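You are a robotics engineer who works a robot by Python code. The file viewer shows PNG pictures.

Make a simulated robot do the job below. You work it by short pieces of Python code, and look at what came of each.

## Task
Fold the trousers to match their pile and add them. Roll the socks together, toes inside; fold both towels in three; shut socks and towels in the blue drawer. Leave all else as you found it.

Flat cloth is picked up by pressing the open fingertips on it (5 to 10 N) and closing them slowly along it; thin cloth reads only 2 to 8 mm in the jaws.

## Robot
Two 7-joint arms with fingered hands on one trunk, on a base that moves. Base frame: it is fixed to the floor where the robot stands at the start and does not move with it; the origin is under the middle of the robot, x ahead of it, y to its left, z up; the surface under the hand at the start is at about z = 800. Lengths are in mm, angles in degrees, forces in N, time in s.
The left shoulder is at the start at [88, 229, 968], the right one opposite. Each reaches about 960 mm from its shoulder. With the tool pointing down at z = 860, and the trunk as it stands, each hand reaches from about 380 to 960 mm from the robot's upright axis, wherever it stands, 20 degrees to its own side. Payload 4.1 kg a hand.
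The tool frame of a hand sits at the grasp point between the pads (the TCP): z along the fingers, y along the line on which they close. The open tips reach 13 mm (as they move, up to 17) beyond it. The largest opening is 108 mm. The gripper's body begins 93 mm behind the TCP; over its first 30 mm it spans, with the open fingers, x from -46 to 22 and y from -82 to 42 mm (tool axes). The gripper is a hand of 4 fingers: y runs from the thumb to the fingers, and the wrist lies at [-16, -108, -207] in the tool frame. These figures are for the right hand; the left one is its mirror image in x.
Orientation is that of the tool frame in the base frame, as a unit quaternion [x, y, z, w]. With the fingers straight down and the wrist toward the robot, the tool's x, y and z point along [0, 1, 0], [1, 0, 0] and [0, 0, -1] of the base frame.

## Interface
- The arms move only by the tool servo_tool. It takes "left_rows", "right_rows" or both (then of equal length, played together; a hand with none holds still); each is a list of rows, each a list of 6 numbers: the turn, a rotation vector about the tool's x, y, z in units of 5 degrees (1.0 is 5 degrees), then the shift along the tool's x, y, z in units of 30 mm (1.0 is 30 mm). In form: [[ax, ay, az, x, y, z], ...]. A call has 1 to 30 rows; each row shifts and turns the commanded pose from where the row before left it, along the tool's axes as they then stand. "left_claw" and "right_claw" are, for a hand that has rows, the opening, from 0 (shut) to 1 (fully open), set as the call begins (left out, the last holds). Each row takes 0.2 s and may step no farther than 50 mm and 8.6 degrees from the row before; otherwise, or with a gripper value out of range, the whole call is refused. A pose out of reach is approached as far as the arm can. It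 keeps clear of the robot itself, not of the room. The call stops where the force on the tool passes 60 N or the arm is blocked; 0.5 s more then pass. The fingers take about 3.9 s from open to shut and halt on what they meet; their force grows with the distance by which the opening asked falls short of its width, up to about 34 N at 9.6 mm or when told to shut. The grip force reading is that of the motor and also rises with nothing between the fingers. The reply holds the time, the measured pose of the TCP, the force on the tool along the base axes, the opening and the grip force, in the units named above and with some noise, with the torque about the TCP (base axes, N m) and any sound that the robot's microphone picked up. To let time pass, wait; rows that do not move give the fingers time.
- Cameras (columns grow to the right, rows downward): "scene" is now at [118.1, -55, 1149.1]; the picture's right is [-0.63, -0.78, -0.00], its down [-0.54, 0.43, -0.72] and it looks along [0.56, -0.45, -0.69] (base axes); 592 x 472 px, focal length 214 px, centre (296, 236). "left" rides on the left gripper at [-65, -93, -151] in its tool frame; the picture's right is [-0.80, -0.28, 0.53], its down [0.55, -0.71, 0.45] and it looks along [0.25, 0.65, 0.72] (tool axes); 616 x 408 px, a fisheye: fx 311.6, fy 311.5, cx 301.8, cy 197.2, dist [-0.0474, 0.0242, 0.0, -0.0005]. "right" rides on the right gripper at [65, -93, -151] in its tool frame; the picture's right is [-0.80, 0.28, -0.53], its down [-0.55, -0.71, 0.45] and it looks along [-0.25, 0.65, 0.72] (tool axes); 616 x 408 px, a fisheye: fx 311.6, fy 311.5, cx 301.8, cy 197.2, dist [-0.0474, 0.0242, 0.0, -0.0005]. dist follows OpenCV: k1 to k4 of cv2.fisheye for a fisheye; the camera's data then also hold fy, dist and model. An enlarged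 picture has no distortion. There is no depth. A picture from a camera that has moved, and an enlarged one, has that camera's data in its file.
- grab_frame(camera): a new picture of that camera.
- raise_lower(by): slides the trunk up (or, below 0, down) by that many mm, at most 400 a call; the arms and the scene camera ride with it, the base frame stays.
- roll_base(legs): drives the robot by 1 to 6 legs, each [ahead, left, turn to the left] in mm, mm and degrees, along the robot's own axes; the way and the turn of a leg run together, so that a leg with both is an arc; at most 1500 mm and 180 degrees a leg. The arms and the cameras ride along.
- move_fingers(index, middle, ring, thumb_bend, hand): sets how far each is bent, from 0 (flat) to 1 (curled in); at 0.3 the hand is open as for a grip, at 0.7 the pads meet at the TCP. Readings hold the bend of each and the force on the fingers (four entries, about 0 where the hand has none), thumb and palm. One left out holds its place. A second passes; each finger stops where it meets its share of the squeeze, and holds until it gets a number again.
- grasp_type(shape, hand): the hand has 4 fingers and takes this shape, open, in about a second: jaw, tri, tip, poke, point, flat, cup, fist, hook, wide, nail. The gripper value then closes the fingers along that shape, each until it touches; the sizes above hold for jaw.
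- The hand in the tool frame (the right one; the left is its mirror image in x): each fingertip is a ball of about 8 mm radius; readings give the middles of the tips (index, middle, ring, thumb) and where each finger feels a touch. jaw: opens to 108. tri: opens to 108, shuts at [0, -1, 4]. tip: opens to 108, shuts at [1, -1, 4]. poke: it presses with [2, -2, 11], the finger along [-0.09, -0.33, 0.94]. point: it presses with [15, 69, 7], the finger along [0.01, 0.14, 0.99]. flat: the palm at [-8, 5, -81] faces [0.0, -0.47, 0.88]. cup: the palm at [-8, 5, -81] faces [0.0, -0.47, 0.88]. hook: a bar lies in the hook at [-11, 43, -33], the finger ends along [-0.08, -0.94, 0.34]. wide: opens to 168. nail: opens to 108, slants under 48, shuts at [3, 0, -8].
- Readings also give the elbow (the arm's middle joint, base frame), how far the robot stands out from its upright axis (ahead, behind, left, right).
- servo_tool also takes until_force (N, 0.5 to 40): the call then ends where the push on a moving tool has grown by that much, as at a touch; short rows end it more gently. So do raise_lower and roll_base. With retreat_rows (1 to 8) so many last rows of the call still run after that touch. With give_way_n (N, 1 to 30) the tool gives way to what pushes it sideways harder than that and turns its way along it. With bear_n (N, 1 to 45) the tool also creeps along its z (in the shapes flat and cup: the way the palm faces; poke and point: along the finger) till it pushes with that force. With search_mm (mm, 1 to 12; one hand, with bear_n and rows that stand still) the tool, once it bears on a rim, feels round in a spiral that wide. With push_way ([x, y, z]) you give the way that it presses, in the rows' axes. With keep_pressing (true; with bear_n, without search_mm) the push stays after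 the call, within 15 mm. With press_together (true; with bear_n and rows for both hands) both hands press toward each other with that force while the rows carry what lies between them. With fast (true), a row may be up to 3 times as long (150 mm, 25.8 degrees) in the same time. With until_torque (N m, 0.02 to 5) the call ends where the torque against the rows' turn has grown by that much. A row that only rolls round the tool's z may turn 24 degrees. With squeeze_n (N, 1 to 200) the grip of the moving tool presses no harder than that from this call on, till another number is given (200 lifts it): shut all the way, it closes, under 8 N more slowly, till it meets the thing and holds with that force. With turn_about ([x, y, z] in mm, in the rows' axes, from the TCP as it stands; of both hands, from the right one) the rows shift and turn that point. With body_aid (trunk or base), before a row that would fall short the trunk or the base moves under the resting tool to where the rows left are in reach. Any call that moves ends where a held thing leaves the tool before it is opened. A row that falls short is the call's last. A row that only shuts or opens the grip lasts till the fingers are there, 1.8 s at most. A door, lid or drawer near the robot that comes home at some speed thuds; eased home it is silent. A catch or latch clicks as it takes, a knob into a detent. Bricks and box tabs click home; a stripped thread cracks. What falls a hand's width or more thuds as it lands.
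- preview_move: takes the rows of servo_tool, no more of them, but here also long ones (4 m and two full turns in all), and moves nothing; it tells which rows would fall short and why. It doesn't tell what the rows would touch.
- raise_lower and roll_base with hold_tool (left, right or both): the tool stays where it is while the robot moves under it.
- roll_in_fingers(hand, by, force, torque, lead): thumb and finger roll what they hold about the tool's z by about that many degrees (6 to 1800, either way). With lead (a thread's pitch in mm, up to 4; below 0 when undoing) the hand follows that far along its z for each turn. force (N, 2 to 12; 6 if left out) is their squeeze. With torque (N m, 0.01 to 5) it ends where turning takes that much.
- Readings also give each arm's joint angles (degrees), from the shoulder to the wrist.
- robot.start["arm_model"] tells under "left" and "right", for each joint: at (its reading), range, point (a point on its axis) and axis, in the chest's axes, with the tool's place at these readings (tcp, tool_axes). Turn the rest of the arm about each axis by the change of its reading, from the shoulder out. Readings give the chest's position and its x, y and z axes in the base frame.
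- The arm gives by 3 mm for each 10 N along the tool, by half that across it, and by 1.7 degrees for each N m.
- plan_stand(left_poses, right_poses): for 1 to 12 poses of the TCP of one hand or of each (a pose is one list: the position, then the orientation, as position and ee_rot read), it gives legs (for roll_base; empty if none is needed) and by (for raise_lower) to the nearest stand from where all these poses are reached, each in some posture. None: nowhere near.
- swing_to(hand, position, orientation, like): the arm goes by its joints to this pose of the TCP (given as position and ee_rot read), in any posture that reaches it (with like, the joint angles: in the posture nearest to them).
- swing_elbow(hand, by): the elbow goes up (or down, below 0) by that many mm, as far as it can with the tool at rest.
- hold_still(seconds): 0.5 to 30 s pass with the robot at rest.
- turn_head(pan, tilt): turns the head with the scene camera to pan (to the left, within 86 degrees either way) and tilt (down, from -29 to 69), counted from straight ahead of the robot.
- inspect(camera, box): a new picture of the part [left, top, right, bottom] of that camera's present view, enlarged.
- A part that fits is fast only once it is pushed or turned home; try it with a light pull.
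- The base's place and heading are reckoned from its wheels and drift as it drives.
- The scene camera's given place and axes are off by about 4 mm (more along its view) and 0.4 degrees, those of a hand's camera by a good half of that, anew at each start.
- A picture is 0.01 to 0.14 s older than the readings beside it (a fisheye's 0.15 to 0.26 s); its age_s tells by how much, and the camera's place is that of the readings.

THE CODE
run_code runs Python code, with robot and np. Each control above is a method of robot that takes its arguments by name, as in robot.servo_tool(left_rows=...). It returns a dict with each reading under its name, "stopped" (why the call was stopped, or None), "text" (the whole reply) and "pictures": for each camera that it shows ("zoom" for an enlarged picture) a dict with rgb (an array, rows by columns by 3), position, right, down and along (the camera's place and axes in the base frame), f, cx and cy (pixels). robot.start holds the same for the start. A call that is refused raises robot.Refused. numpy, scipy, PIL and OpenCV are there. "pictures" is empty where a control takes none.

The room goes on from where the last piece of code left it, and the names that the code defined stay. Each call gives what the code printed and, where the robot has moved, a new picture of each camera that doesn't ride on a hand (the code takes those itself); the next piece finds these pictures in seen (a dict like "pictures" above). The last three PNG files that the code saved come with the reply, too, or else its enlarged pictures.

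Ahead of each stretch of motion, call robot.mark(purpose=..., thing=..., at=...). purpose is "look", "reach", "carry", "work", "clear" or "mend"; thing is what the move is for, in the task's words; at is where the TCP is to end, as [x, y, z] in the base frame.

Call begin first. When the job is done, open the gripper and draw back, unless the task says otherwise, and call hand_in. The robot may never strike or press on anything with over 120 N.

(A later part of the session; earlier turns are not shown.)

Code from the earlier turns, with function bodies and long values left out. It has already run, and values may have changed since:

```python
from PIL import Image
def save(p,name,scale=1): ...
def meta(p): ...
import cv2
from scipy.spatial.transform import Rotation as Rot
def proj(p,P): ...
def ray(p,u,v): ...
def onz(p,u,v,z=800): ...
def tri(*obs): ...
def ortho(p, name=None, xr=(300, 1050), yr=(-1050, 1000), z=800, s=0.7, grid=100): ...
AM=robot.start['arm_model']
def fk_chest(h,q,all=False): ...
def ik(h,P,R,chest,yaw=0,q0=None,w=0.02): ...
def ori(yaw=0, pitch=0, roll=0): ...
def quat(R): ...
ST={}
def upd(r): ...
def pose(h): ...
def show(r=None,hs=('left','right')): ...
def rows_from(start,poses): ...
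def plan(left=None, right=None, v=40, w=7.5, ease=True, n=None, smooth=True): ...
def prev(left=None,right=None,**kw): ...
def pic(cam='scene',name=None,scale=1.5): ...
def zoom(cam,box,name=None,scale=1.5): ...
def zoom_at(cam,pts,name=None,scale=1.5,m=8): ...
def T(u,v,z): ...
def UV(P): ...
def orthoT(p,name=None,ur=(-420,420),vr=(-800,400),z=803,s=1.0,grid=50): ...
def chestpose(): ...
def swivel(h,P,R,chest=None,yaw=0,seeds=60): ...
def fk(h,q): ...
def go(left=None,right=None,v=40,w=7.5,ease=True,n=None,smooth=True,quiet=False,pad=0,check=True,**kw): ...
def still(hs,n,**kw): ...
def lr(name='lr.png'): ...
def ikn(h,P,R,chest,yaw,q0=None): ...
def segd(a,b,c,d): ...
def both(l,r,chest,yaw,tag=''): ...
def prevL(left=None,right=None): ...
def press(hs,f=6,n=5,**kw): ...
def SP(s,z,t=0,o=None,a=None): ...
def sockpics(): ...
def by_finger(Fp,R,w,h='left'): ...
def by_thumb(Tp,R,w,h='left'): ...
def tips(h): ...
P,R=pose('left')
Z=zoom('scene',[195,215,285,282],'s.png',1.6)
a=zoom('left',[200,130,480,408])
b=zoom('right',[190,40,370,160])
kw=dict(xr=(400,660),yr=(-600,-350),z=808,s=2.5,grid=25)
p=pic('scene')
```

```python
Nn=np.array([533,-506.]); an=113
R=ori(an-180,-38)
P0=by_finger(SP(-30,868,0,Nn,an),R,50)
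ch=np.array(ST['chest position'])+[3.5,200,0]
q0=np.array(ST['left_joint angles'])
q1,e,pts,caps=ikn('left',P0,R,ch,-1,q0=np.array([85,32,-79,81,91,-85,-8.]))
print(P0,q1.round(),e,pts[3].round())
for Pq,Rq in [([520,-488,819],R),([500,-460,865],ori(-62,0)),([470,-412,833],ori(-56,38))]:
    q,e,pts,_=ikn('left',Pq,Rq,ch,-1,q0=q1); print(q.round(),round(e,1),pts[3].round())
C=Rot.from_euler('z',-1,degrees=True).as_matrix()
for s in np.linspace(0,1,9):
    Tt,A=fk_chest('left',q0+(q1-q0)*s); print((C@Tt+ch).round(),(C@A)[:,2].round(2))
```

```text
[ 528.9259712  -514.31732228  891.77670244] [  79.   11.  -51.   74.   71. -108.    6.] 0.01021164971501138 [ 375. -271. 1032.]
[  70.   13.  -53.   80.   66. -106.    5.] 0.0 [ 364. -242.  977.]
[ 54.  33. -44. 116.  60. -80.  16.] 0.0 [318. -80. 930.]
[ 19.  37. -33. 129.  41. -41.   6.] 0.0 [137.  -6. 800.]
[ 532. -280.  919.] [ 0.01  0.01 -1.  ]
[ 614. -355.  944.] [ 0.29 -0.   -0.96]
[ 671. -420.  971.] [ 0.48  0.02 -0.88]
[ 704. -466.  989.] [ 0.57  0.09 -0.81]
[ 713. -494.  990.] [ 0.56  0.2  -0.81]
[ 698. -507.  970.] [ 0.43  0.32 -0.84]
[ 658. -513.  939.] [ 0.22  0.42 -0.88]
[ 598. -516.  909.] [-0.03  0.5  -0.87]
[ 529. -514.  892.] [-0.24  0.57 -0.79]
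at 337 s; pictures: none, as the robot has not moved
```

```python
robot.mark(purpose='reach',thing='socks',at=P0.tolist())
r=robot.roll_base(legs=[[0,140,0]]); show(r)
r=robot.swing_to(hand='left',position=P0.tolist(),orientation=list(quat(R)),like=[85,32,-79,81,91,-85,-8]); show(r,['left'])
Z=zoom_at('scene',[[420,-370,800],[620,-580,800],[620,-370,860],[420,-580,800]],'s.png',1.6)
kw=dict(xr=(400,660),yr=(-600,-350),z=808,s=2.5,grid=25)
Image.fromarray(np.hstack([ortho(Z,None,**kw),ortho(pic('left'),None,**kw)])).save('o.png')
```

```text
l [ 531.8 -345.5  915.3] yaw -62.1 z [ 0.    0.01 -1.  ] F [-1.2, 0.4, -1.8] w 53.2 gf 0.1 q [121, 61, -146, 105, 5, 20, 97] el [258.0, -84.0, 1314.0]
r [ 451.9 -895.5  948.6] yaw 74.9 z [-0.  0. -1.] F [-1.1, -1.4, -0.2] w 37.6 gf 0.1 q [53, 88, -40, 109, 123, -70, -43] el [111.0, -1111.0, 1135.0]
t 338.3 base [-94.2, -512.4, -0.9] chest [-92.5, -515.5, 1085.9]
l [ 528.9 -514.2  892.1] yaw -66.8 z [-0.24  0.57 -0.79] F [-1.4, -0.6, -2.4] w 53.2 gf 0.1 q [97, 29, -85, 85, 102, -81, 8] el [377.0, -255.0, 1174.0]
t 342.0 base [-94.2, -512.3, -0.9] chest [-92.0, -514.2, 1086.3]
at 342 s; pictures: scene, s.png, o.png
```

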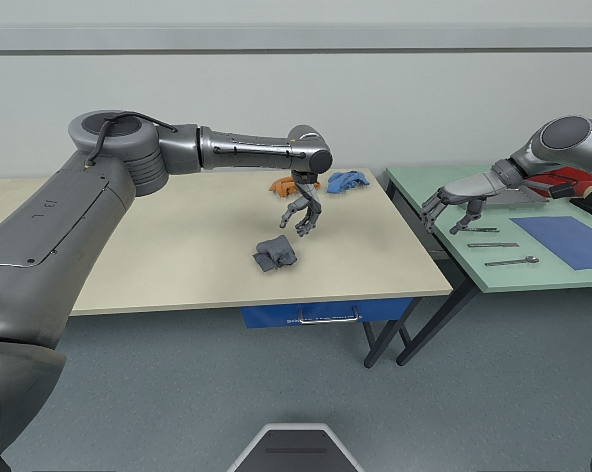

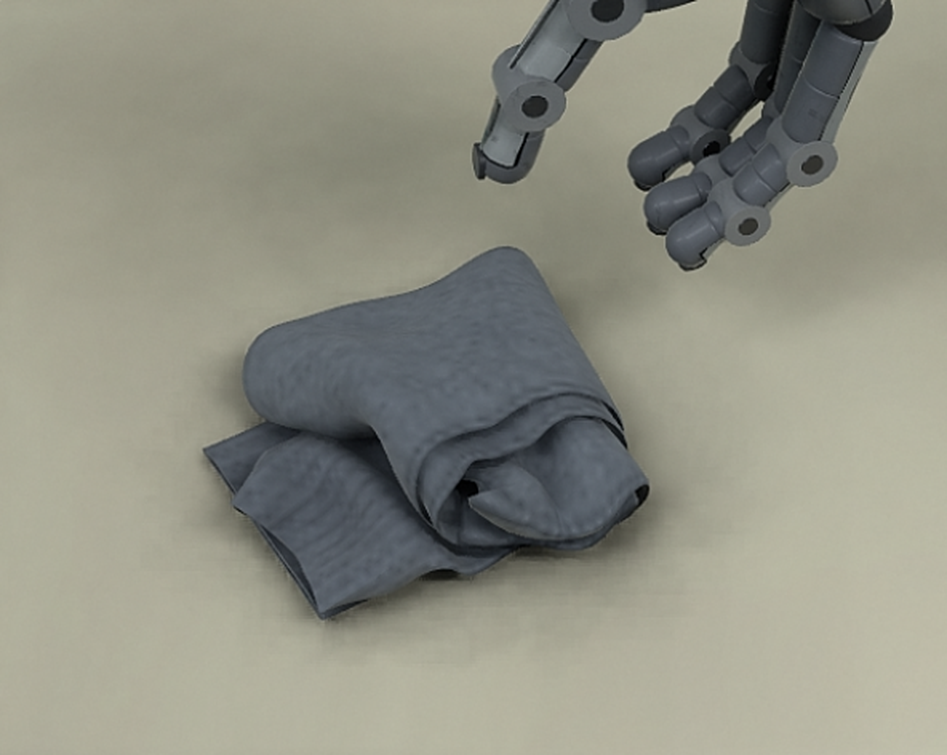

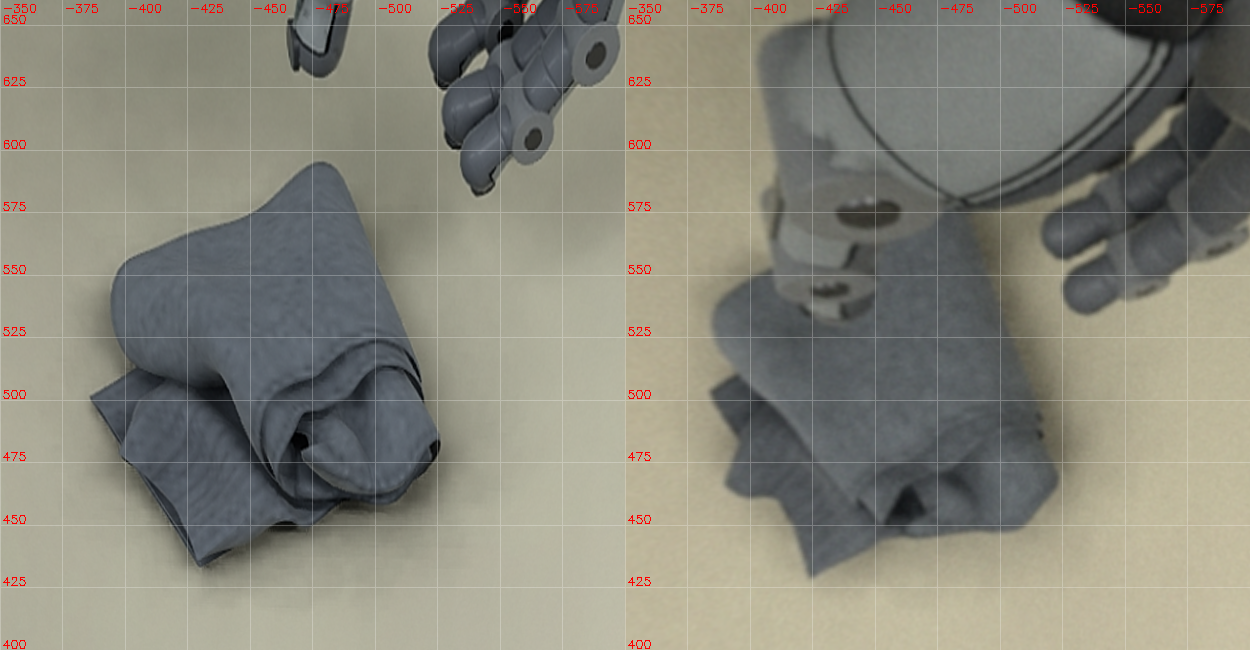

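```python
Nn=np.array([531,-505.]); an=113
R=ori(an-180,-38)
P1=by_finger(SP(-20,832,0,Nn,an),R,52); P2=by_finger(SP(-12,809,0,Nn,an),R,52)
d=np.r_[np.cos(np.radians(an)),np.sin(np.radians(an)),0]
robot.mark(purpose='reach',thing='socks',at=(P2+9*d+[0,0,-14]).tolist())
go(left=[(P1,R),(P2,R)],v=14,quiet=True)
go(left=[(P2+9*d+[0,0,-14],R)],n=7,ease=False,pad=3,left_claw=0,squeeze_n=12)
print(tips('left'))
Z0=zoom('scene',[235,215,325,282])
robot.mark(purpose='work',thing='socks',at=[480,-420,850])
go(left=[([522,-481,842],ori(-66,-24)),([513,-466,866],ori(-62,-2)),([498,-445,866],ori(-60,20)),([480,-420,851],ori(-58,38))],v=14,w=6.5)
Z=zoom('scene',[235,215,325,282])
a=zoom('left',[200,130,480,408]);b=zoom('right',[190,50,370,190]);Image.fromarray(np.hstack([a['rgb'],b['rgb']])).save('z.png')
Image.fromarray(np.hstack([cv2.resize(Z0['rgb'],(790,630)),cv2.resize(Z['rgb'],(790,630))])).save('s.png')
ortho(Z,'o.png',xr=(370,630),yr=(-580,-320),z=810,s=2.5,grid=25);
```

```text
> left joints allow a turn about the tool's z of: [70.0, -140.0]
l [ 516.1 -487.7  819.7] yaw -66.8 z [-0.24  0.57 -0.79] F [-0.6, -1.2, -2.0] w 2.4 gf 10.2 q [91, 32, -88, 91, 95, -76, 10] el [378.0, -228.0, 1134.0]
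t 346.1 base [-94.2, -512.3, -0.9] chest [-92.1, -514.1, 1086.3]
[[ 507.2 -491.7  814.1]
 [ 523.8 -483.7  813.3]
 [ 541.9 -476.9  819.1]
 [ 510.  -467.3  831.8]]
  > left joints allow a turn about the tool's z of: [280.0, -110.0]
l [ 479.9 -419.2  850.7] yaw -58.0 z [ 0.33 -0.52 -0.79] F [-1.7, -0.8, -1.0] w 0.0 gf 12.0 q [33, 64, -54, 126, 29, -13, 34] el [165.0, 37.0, 950.0]
t 349.7 base [-94.2, -512.3, -0.8] chest [-93.0, -512.8, 1086.6]
at 350 s; pictures: scene, z.png, s.png, o.png
```

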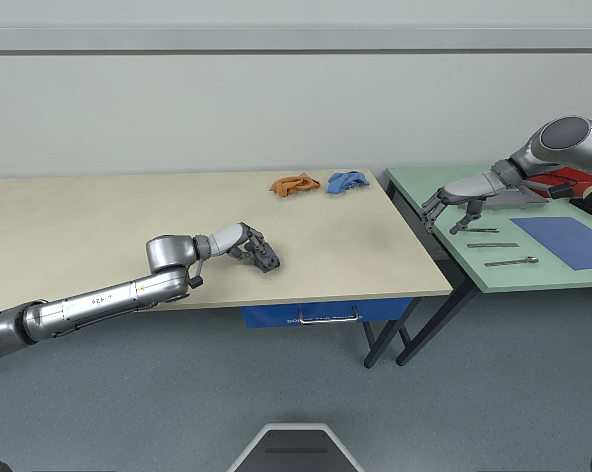

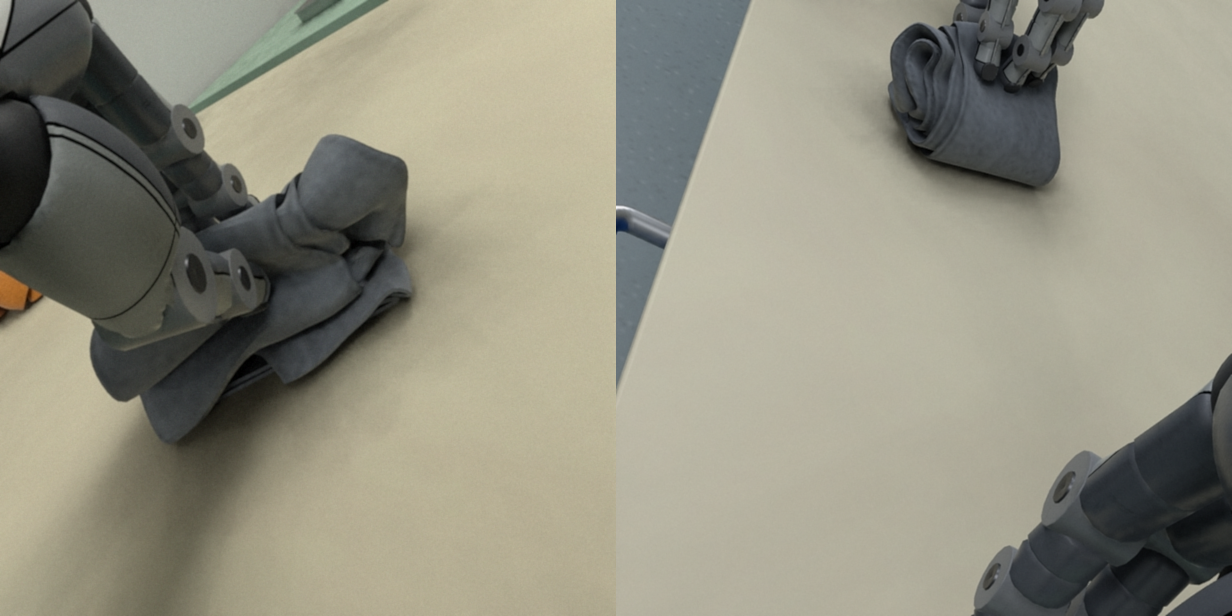

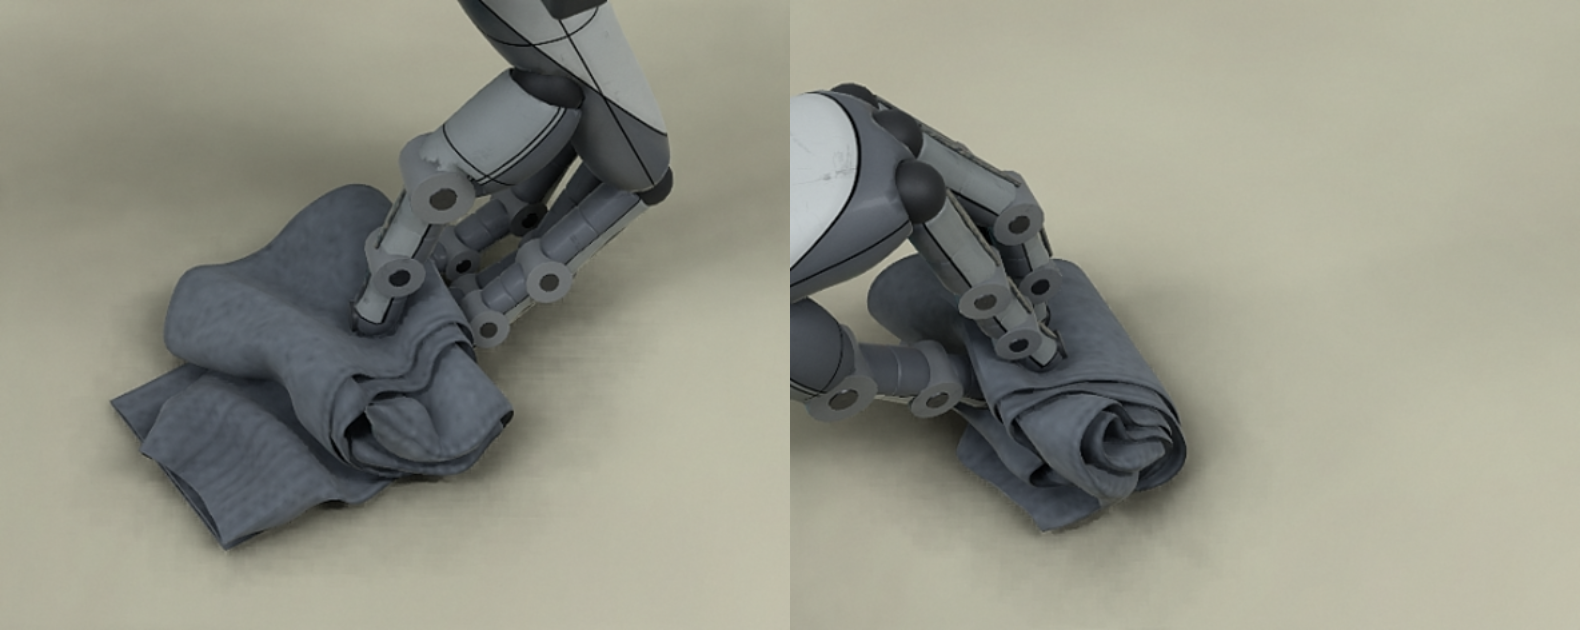

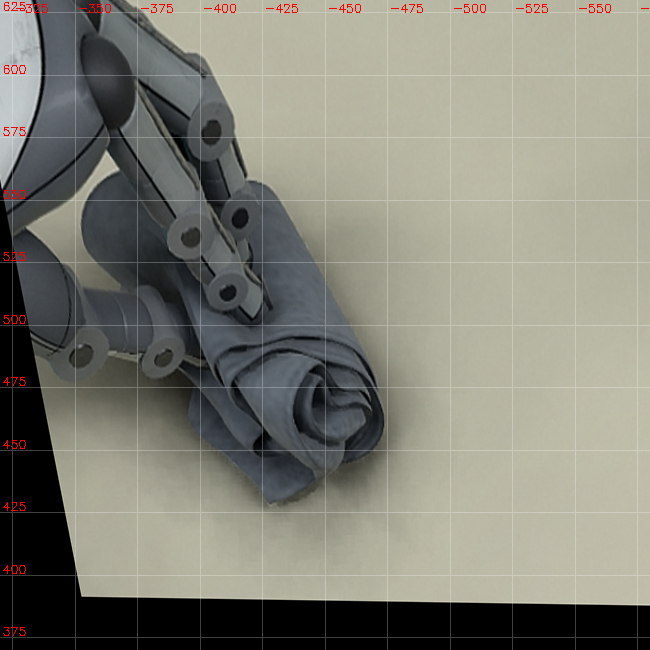

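```python
R=ori(-58,37)
robot.mark(purpose='work',thing='socks',at=[466,-400,837])
go(left=[([471,-407,845],R),([466,-400,837],R)],v=8,w=5)
P,R=pose('left')
robot.mark(purpose='clear',thing='socks',at=[540,-400,930])
go(left=[(P+6*R[:,1],R)],n=3,ease=False,left_claw=.17,quiet=True)
go(left=[(P+9*R[:,1]-24*R[:,2],ori(-58,33)),([478,-402,890],ori(-58,14)),([540,-400,935],ori(-50,0))],v=18,w=7,left_claw=.4)
Z=zoom('scene',[228,220,318,287],'s.png',1.6)
a=zoom('left',[200,130,616,408]);b=zoom('right',[190,50,370,190]);Image.fromarray(np.hstack([a['rgb'],cv2.resize(b['rgb'],a['rgb'].shape[1::-1])])).save('z.png')
kw=dict(xr=(370,630),yr=(-550,-300),z=815,s=2.5,grid=25)
Image.fromarray(np.hstack([ortho(Z,None,**kw),ortho(pic('left'),None,**kw)])).save('o.png')
```

```text
> left joints allow a turn about the tool's z of: [280.0, -110.0]
l [ 466.2 -400.   837.9] yaw -58.0 z [ 0.32 -0.51 -0.8 ] F [0.1, -1.4, 1.1] w 0.0 gf 12.3 q [30, 66, -54, 127, 28, -11, 33] el [146.0, 49.0, 956.0]
t 351.6 base [-94.2, -512.3, -0.9] chest [-93.3, -512.7, 1086.6]
  > left joints allow a turn about the tool's z of: [190.0, -190.0]
l [ 539.8 -400.9  935.1] yaw -50.0 z [-0.  0. -1.] F [-1.6, -0.6, 0.0] w 43.8 gf 0.0 q [84, 65, -78, 118, 80, -49, 28] el [281.0, -26.0, 1164.0]
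t 355.4 base [-94.2, -512.3, -0.9] chest [-92.5, -512.9, 1086.5]
at 355 s; pictures: scene, s.png, z.png, o.png
```

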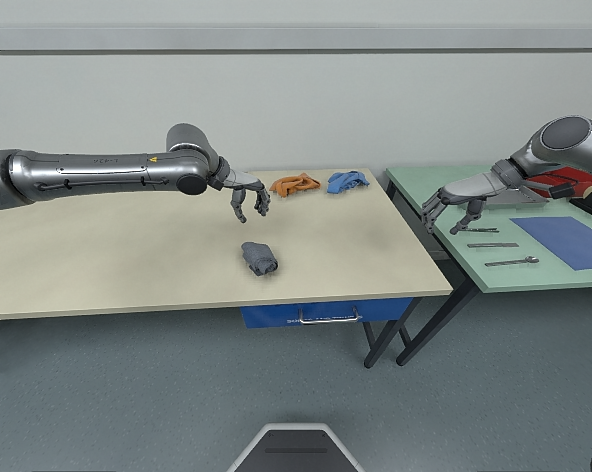

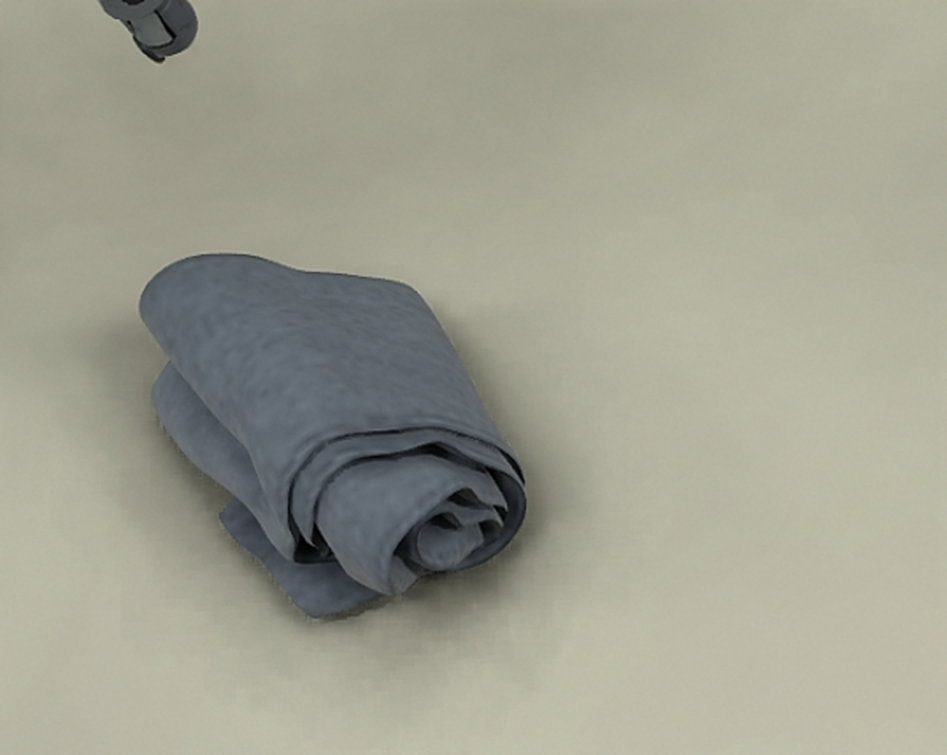

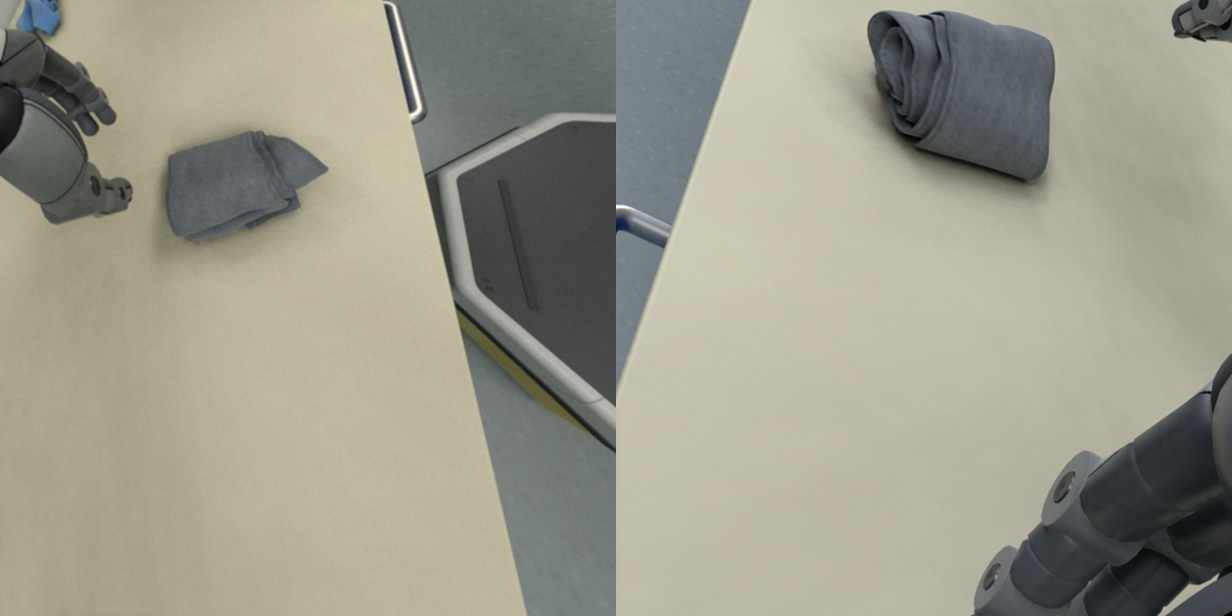

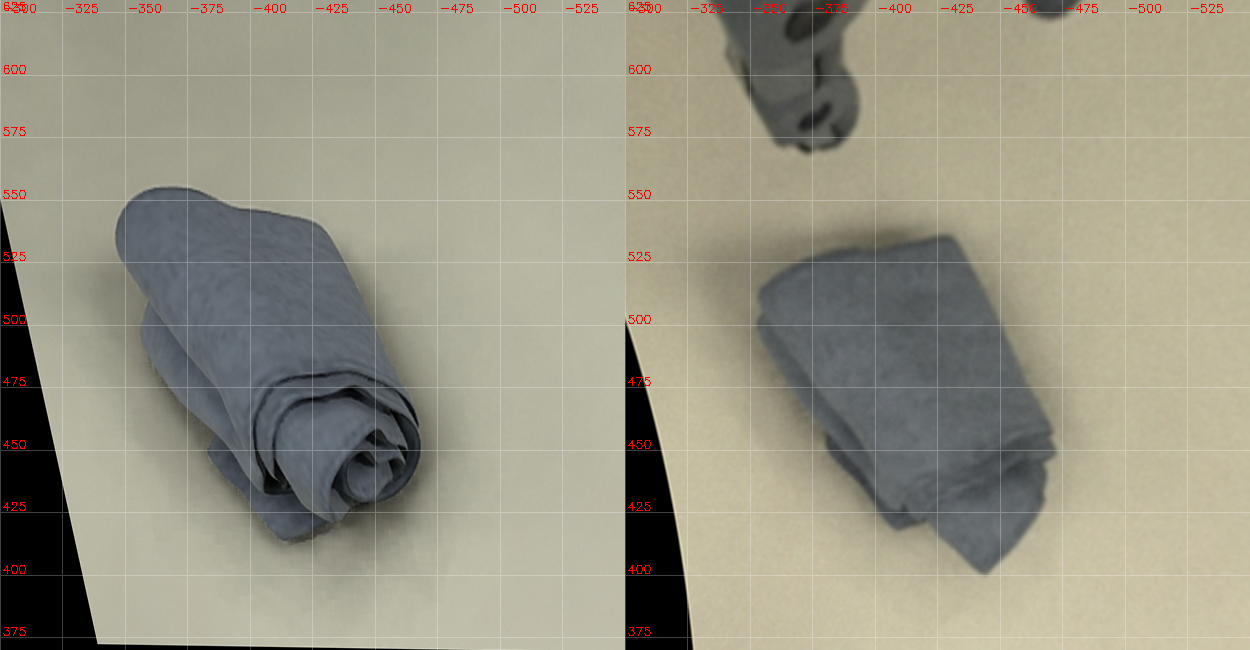

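```python
robot.mark(purpose='reach',thing='orange towel',at=[700,-400,935])
r=robot.roll_base(legs=[[160,5,2]]); show(r)
Zo=zoom_at('scene',[[830,-390,800],[830,-660,800],[1090,-390,860],[1090,-660,860]],'to.png',1.8)
Zl=zoom_at('left',[[830,-390,800],[830,-660,800],[1090,-390,860],[1090,-660,860]],'tl.png',1.6)
Zr=zoom_at('right',[[830,-390,800],[830,-660,800],[1090,-390,860],[1090,-660,860]],'tr.png',1.6)
```

```text
l [ 689.1 -372.3  937.2] yaw -47.8 z [ 0.  0. -1.] F [-0.9, -0.1, -0.6] w 43.8 gf 0.1 q [84, 65, -78, 118, 80, -49, 28] el [418.0, -7.0, 1164.0]
r [ 619.9 -867.9  951.5] yaw 77.1 z [ 0. -0. -1.] F [-1.2, -1.4, -1.4] w 37.6 gf 0.1 q [53, 88, -40, 109, 123, -70, -44] el [290.0, -1099.0, 1136.0]
t 357.1 base [59.6, -502.9, 1.1] chest [62.1, -508.4, 1086.6]
at 357 s; pictures: scene, to.png, tl.png, tr.png
```

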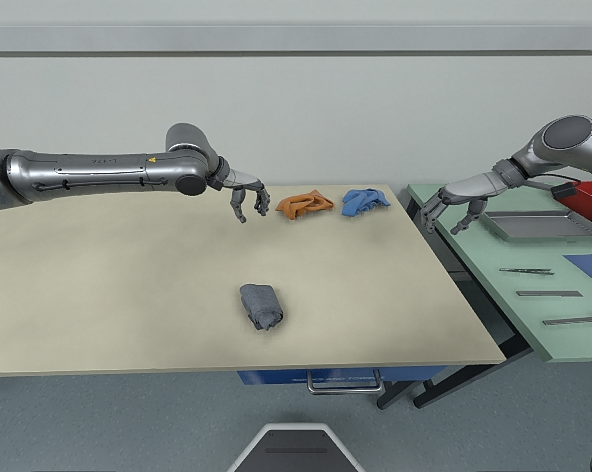

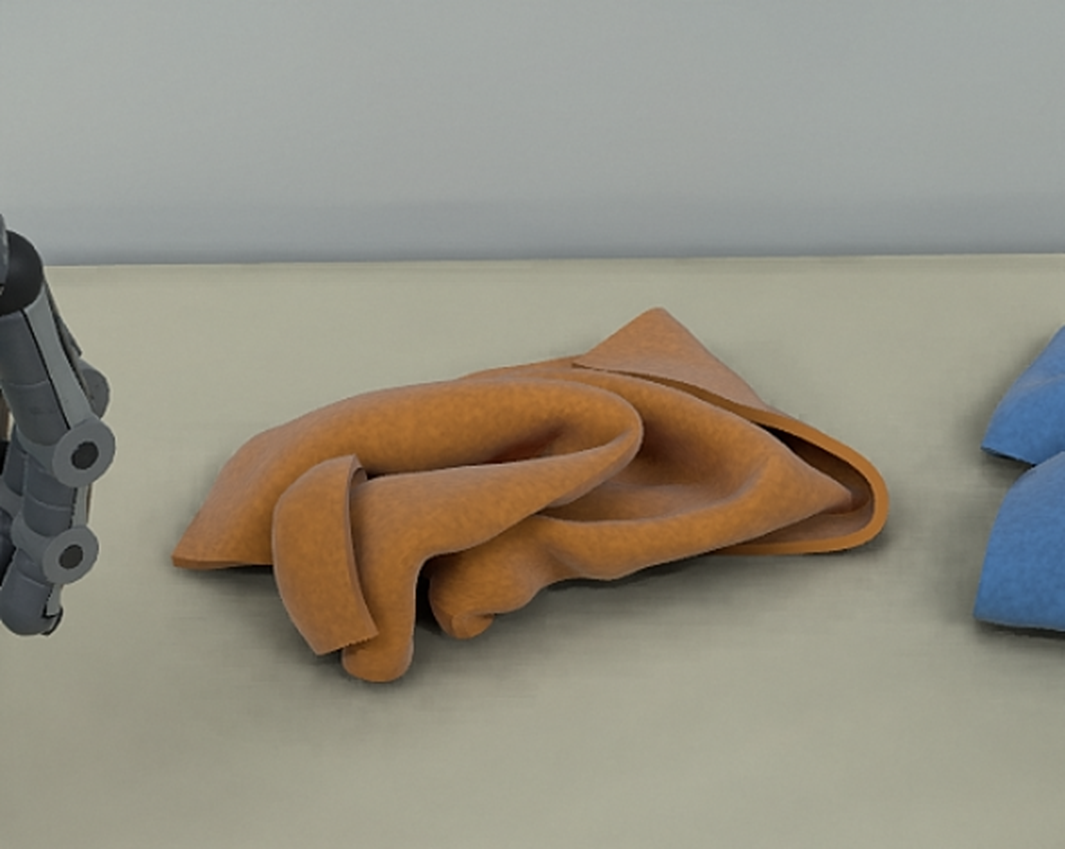

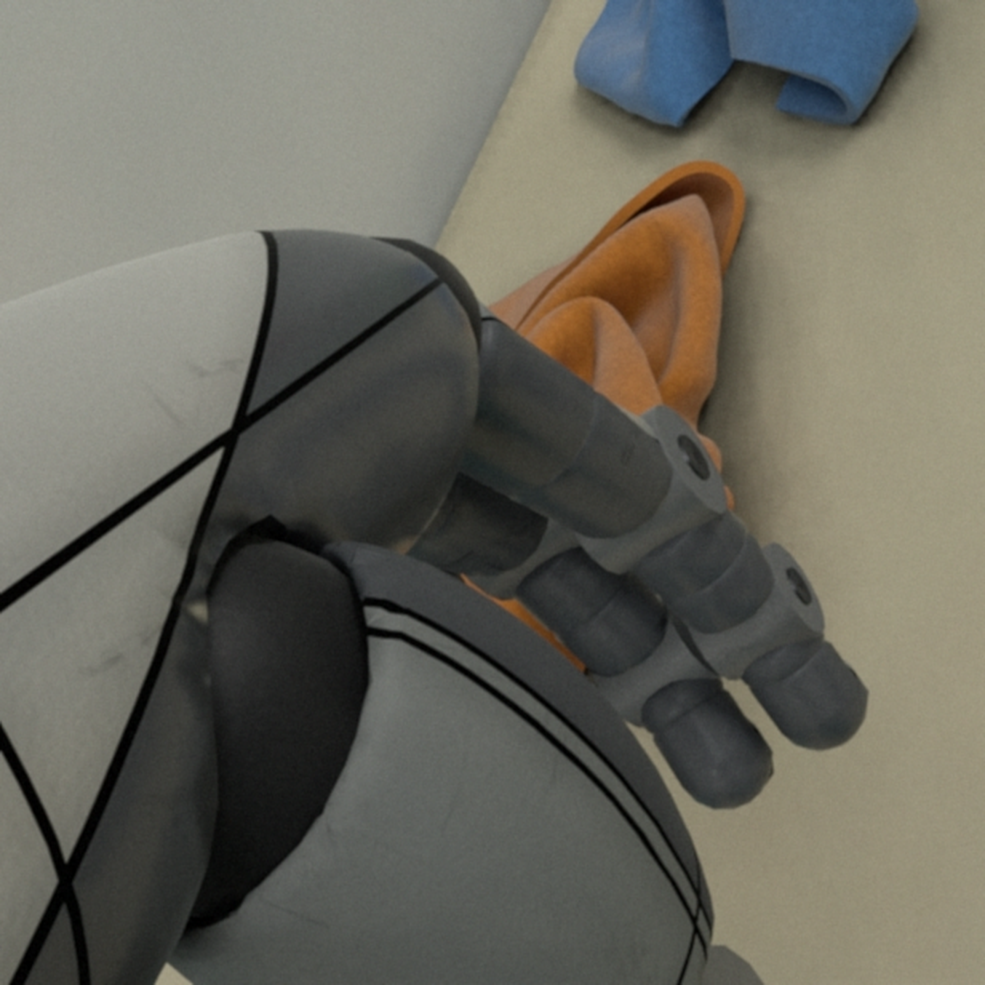

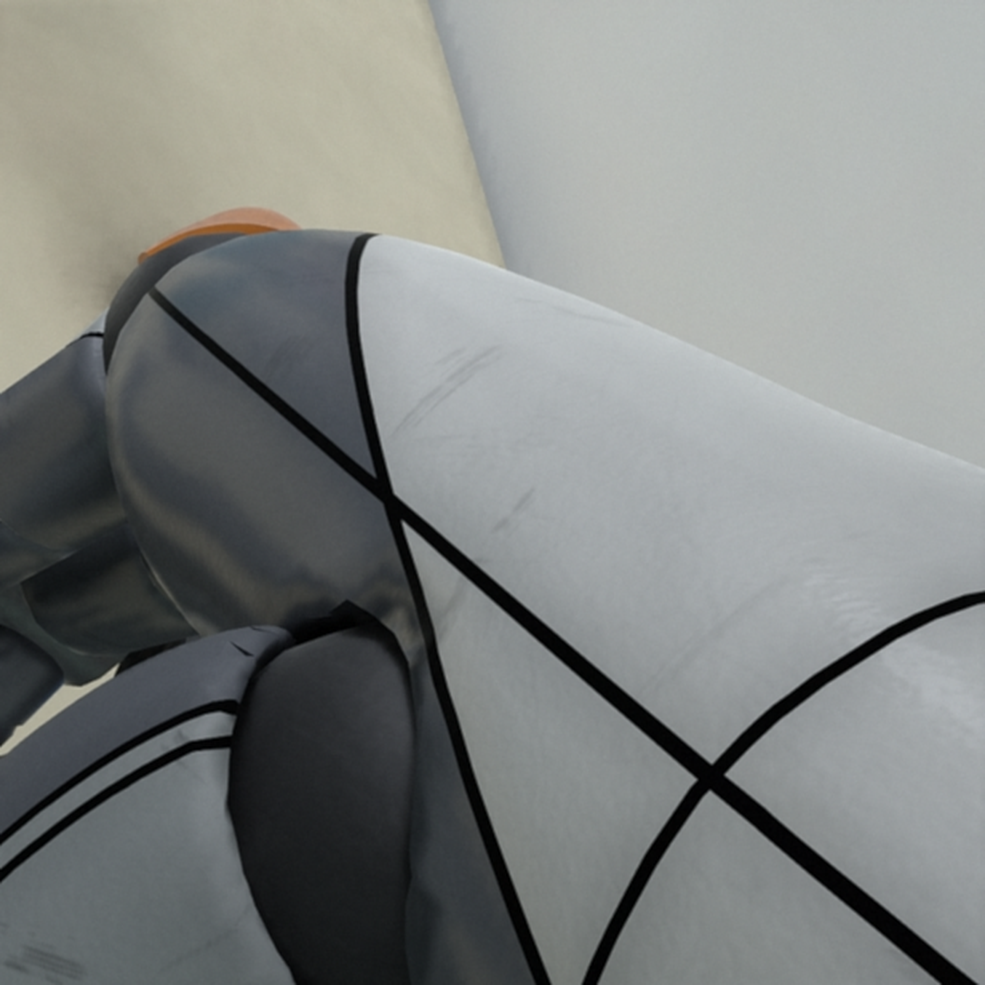

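```python
for nm,uv,z in [('C2',(172,560),808),('C1',(378,635),815),('C3',(575,362),835),('a',(250,437),815),('b',(272,566),808)]:
    print(nm,onz(Zo,uv[0]/1.8,uv[1]/1.8,z).round())
print(ST['trunk travel'] if 'trunk travel' in ST else [ (k,ST[k]) for k in ST if 'trunk' in k])
C2=onz(Zo,172/1.8,560/1.8,808)
R=ori(-45,15); Pp=np.array([C2[0]+8,C2[1]-5,900])
print(prevL(left=[(Pp,R),(Pp-[0,0,85],R)]))
robot.mark(purpose='reach',thing='orange towel',at=Pp.tolist())
go(left=[(Pp,R)],v=35,left_claw=.45)
Zl=zoom('left',[230,100,560,408],'tl.png',1.6); pic('left','l.png',1.5);
```

```text
C2 [ 897. -406.  808.]
C1 [ 848. -476.  815.]
C3 [ 979. -539.  835.]
a [ 960. -428.  815.]
b [ 894. -440.  808.]
[('trunk travel left (down, up)', [-593.0, 347.0])]
every row is in reach
  > left joints allow a turn about the tool's z of: [30.0, 0.0]
l [ 906.9 -411.2  897.4] yaw -45.1 z [ 0.18 -0.18 -0.97] F [1.8, -0.6, -0.5] w 48.8 gf 0.1 q [81, 42, -73, 72, 90, -35, 0] el [501.0, -124.0, 1090.0]
t 359.1 base [59.5, -502.9, 1.1] chest [64.9, -508.8, 1081.0]
at 359 s; pictures: scene, tl.png, l.png
```

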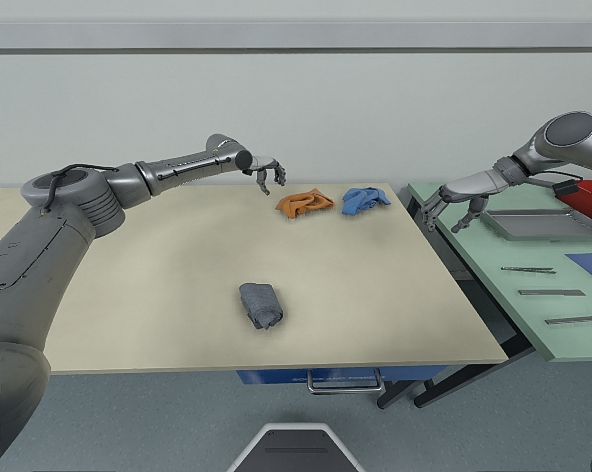

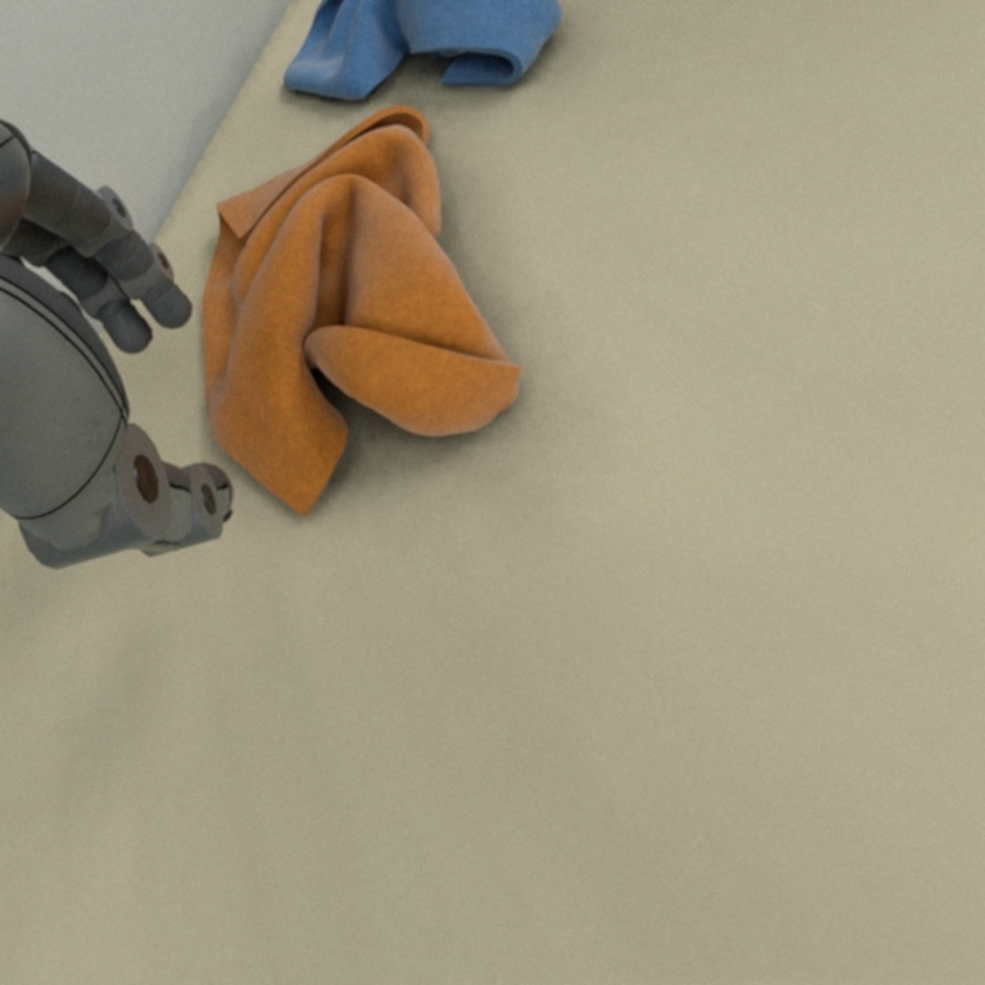

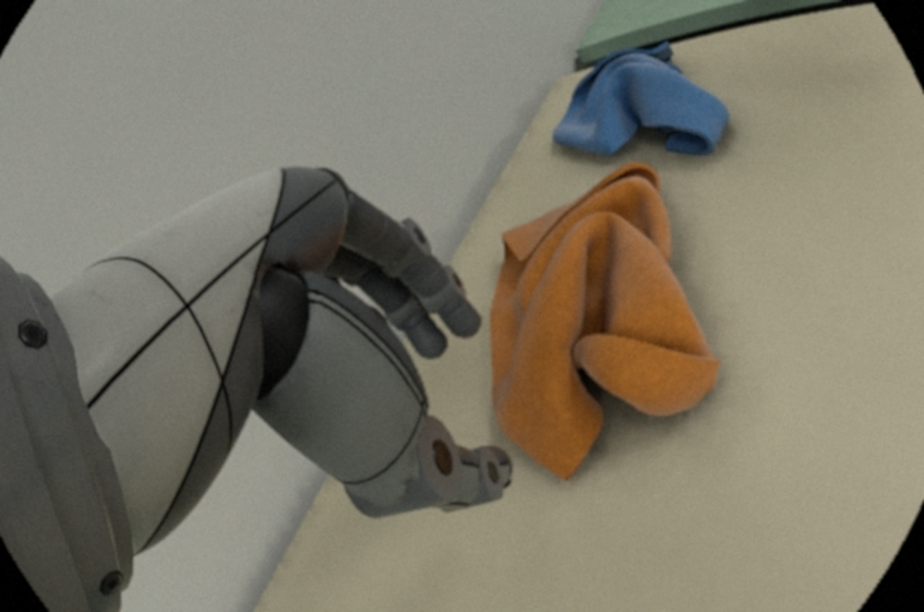

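```python
print(tri((Zl,303/1.6,515/1.6),(Zo,172/1.8,562/1.8)))
print(tri((Zl,520/1.6,367/1.6),(Zo,378/1.8,635/1.8)))
print(tri((Zl,240/1.6,237/1.6),(Zo,575/1.8,362/1.8)))
for uv in [(303,515),(348,435),(215,442),(312,365)]: print(uv,onz(Zl,uv[0]/1.6,uv[1]/1.6,808).round())
ortho(Zl,'o.png',xr=(800,1100),yr=(-680,-350),z=810,s=2.5,grid=50);
```

```text
(array([ 899.84624712, -406.36919969,  805.22039139]), [0.43437661762744095, 0.43437661762718416])
(array([ 830.71651607, -476.36133835,  827.2834946 ]), [0.6643189538793087, 0.6643189538792365])
(array([ 986.34245947, -539.95330849,  830.87053129]), [0.44280912015040974, 0.442809120150395])
(303, 515) [ 898. -406.  808.]
(348, 435) [ 892. -444.  808.]
(215, 442) [ 957. -424.  808.]
(312, 365) [ 922. -474.  808.]
at 359 s; pictures: o.png
```

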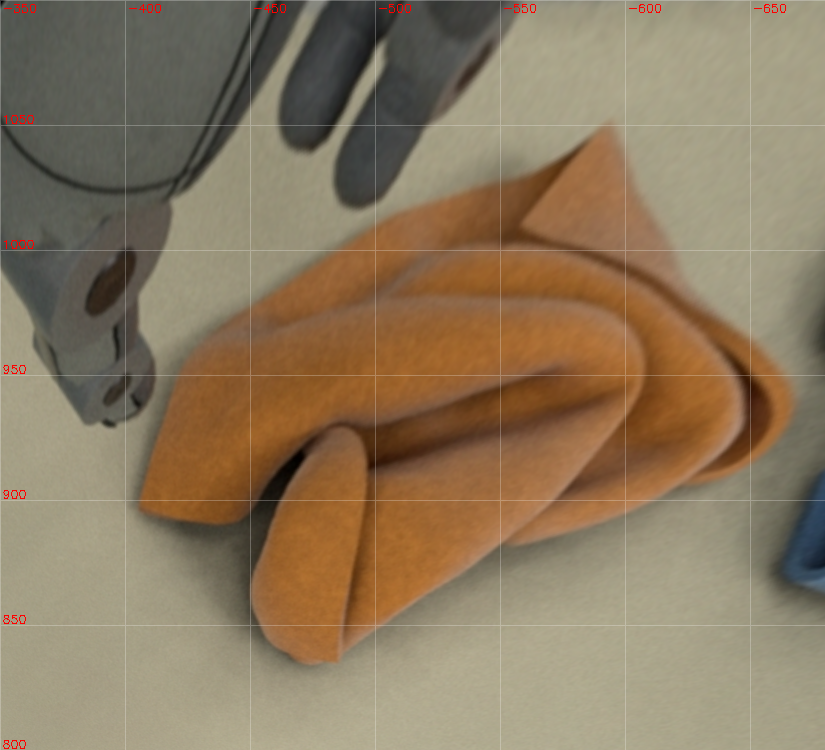

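```python
C2=np.array([899,-406,0.]); yw=-60; d=np.r_[np.cos(np.radians(yw)),np.sin(np.radians(yw)),0]
R=ori(yw,7); Pg=C2+15*d+[0,0,817]
robot.mark(purpose='reach',thing='orange towel',at=Pg.tolist())
go(left=[(Pg+[0,0,25],R),(Pg,R)],v=22,left_claw=.37,quiet=True)
press(['left'],6,n=3)
Z0=zoom('left',[230,100,560,408])
still(['left'],9,bear_n=6,left_claw=0,squeeze_n=14)
Z1=zoom('left',[230,100,560,408])
Image.fromarray(np.hstack([Z0['rgb'],Z1['rgb']])).save('z.png')
zoom_at('scene',[[830,-350,800],[830,-560,800],[1000,-350,880],[1000,-560,880]],'s.png',1.6);
```

```text
> left joints allow a turn about the tool's z of: [0.0, -20.0]
l [ 907.1 -419.5  816.6] yaw -60.2 z [ 0.06 -0.1  -0.99] F [-0.5, -0.1, 4.9] w 40.4 gf 0.0 q [78, 28, -64, 47, 104, -52, -38] el [521.0, -203.0, 1048.0]
t 362.4 base [59.5, -502.9, 1.1] chest [64.2, -509.1, 1081.0]
  > left joints allow a turn about the tool's z of: [0.0, -20.0]
l [ 907.3 -420.3  815.6] yaw -60.1 z [ 0.07 -0.11 -0.99] F [-1.2, 0.6, 5.4] w 0.0 gf 14.0 q [78, 28, -63, 46, 104, -52, -39] el [521.0, -204.0, 1047.0]
t 366.7 base [59.5, -502.9, 1.1] chest [63.8, -509.1, 1081.0]
    left finger forces [0.0, 0.1, 0.0, 0.0, 0.0, 0.0] tips [[-7.6, 2.8, 5.2], [10.2, -2.4, 2.8], [28.1, 1.0, 0.8], [-1.2, -4.3, 1.2]]
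at 367 s; pictures: scene, z.png, s.png
```

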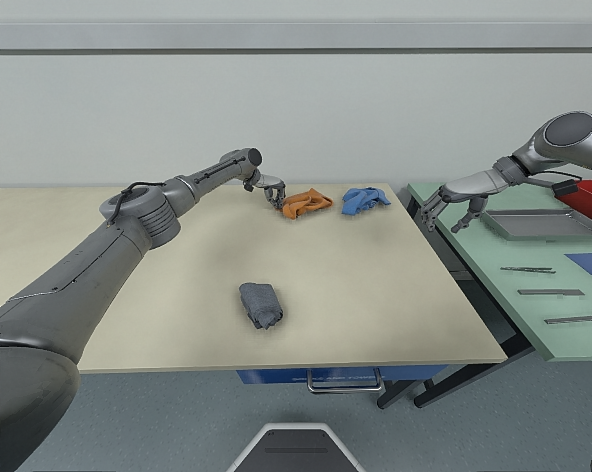

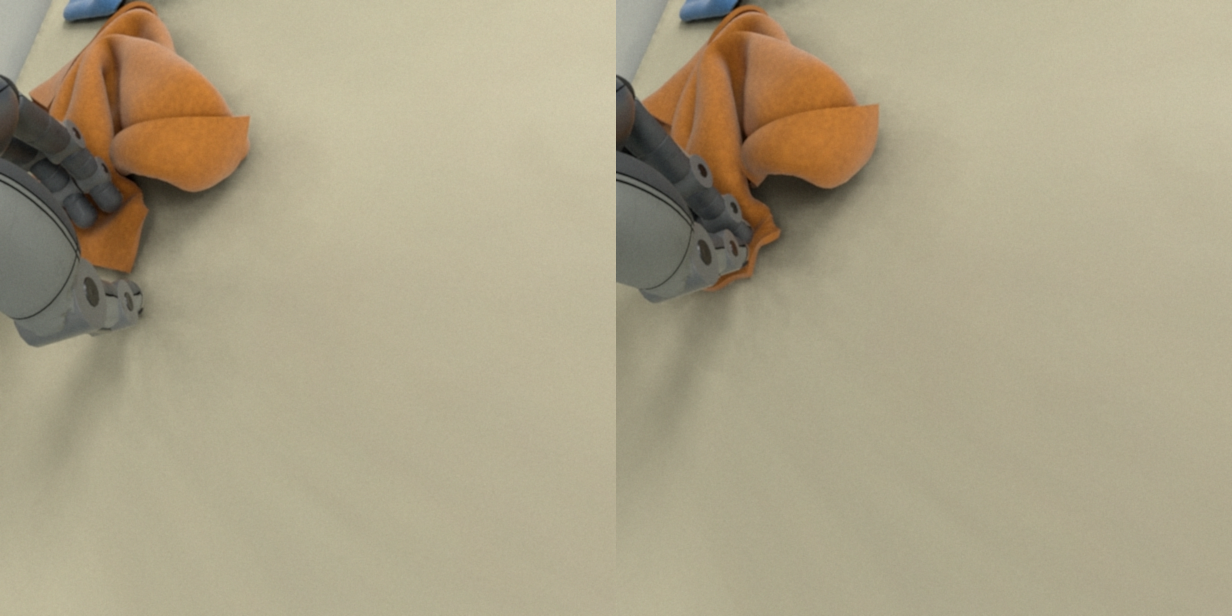

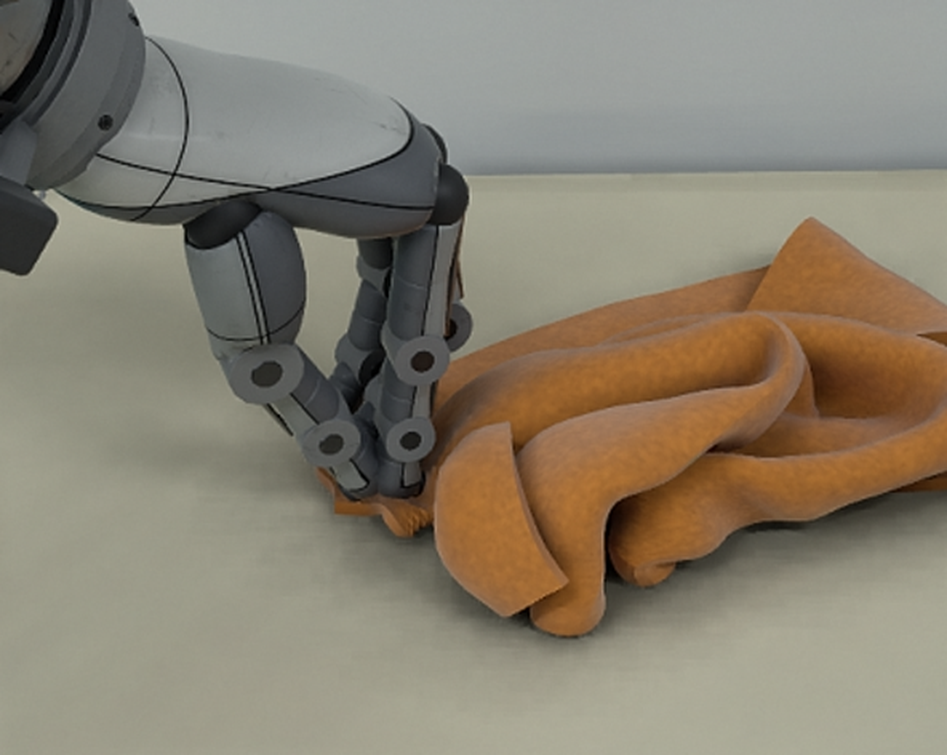

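```python
P,R=pose('left')
robot.mark(purpose='mend',thing='orange towel',at=(P+[0,0,28]).tolist())
go(left=[(P+[0,0,28],R)],v=12)
print(ST['left_fingertips'])
Z1=zoom('left',[230,100,560,408],'z.png',1.6)
Zs=zoom_at('scene',[[830,-350,800],[830,-560,800],[1000,-350,880],[1000,-560,880]],'s.png',1.6);
```

```text
> left joints allow a turn about the tool's z of: [0.0, -120.0]
l [ 907.5 -420.6  838.7] yaw -60.0 z [ 0.07 -0.11 -0.99] F [-0.9, 0.2, -1.6] w 0.0 gf 5.4 q [79, 29, -63, 49, 104, -53, -36] el [521.0, -197.0, 1058.0]
t 368.0 base [59.5, -502.9, 1.1] chest [65.0, -509.1, 1080.9]
[[-8.8, 4.3, 4.5], [10.2, -2.7, 2.9], [28.1, 1.0, 0.8], [-2.3, -3.9, 2.9]]
at 368 s; pictures: scene, z.png, s.png
```

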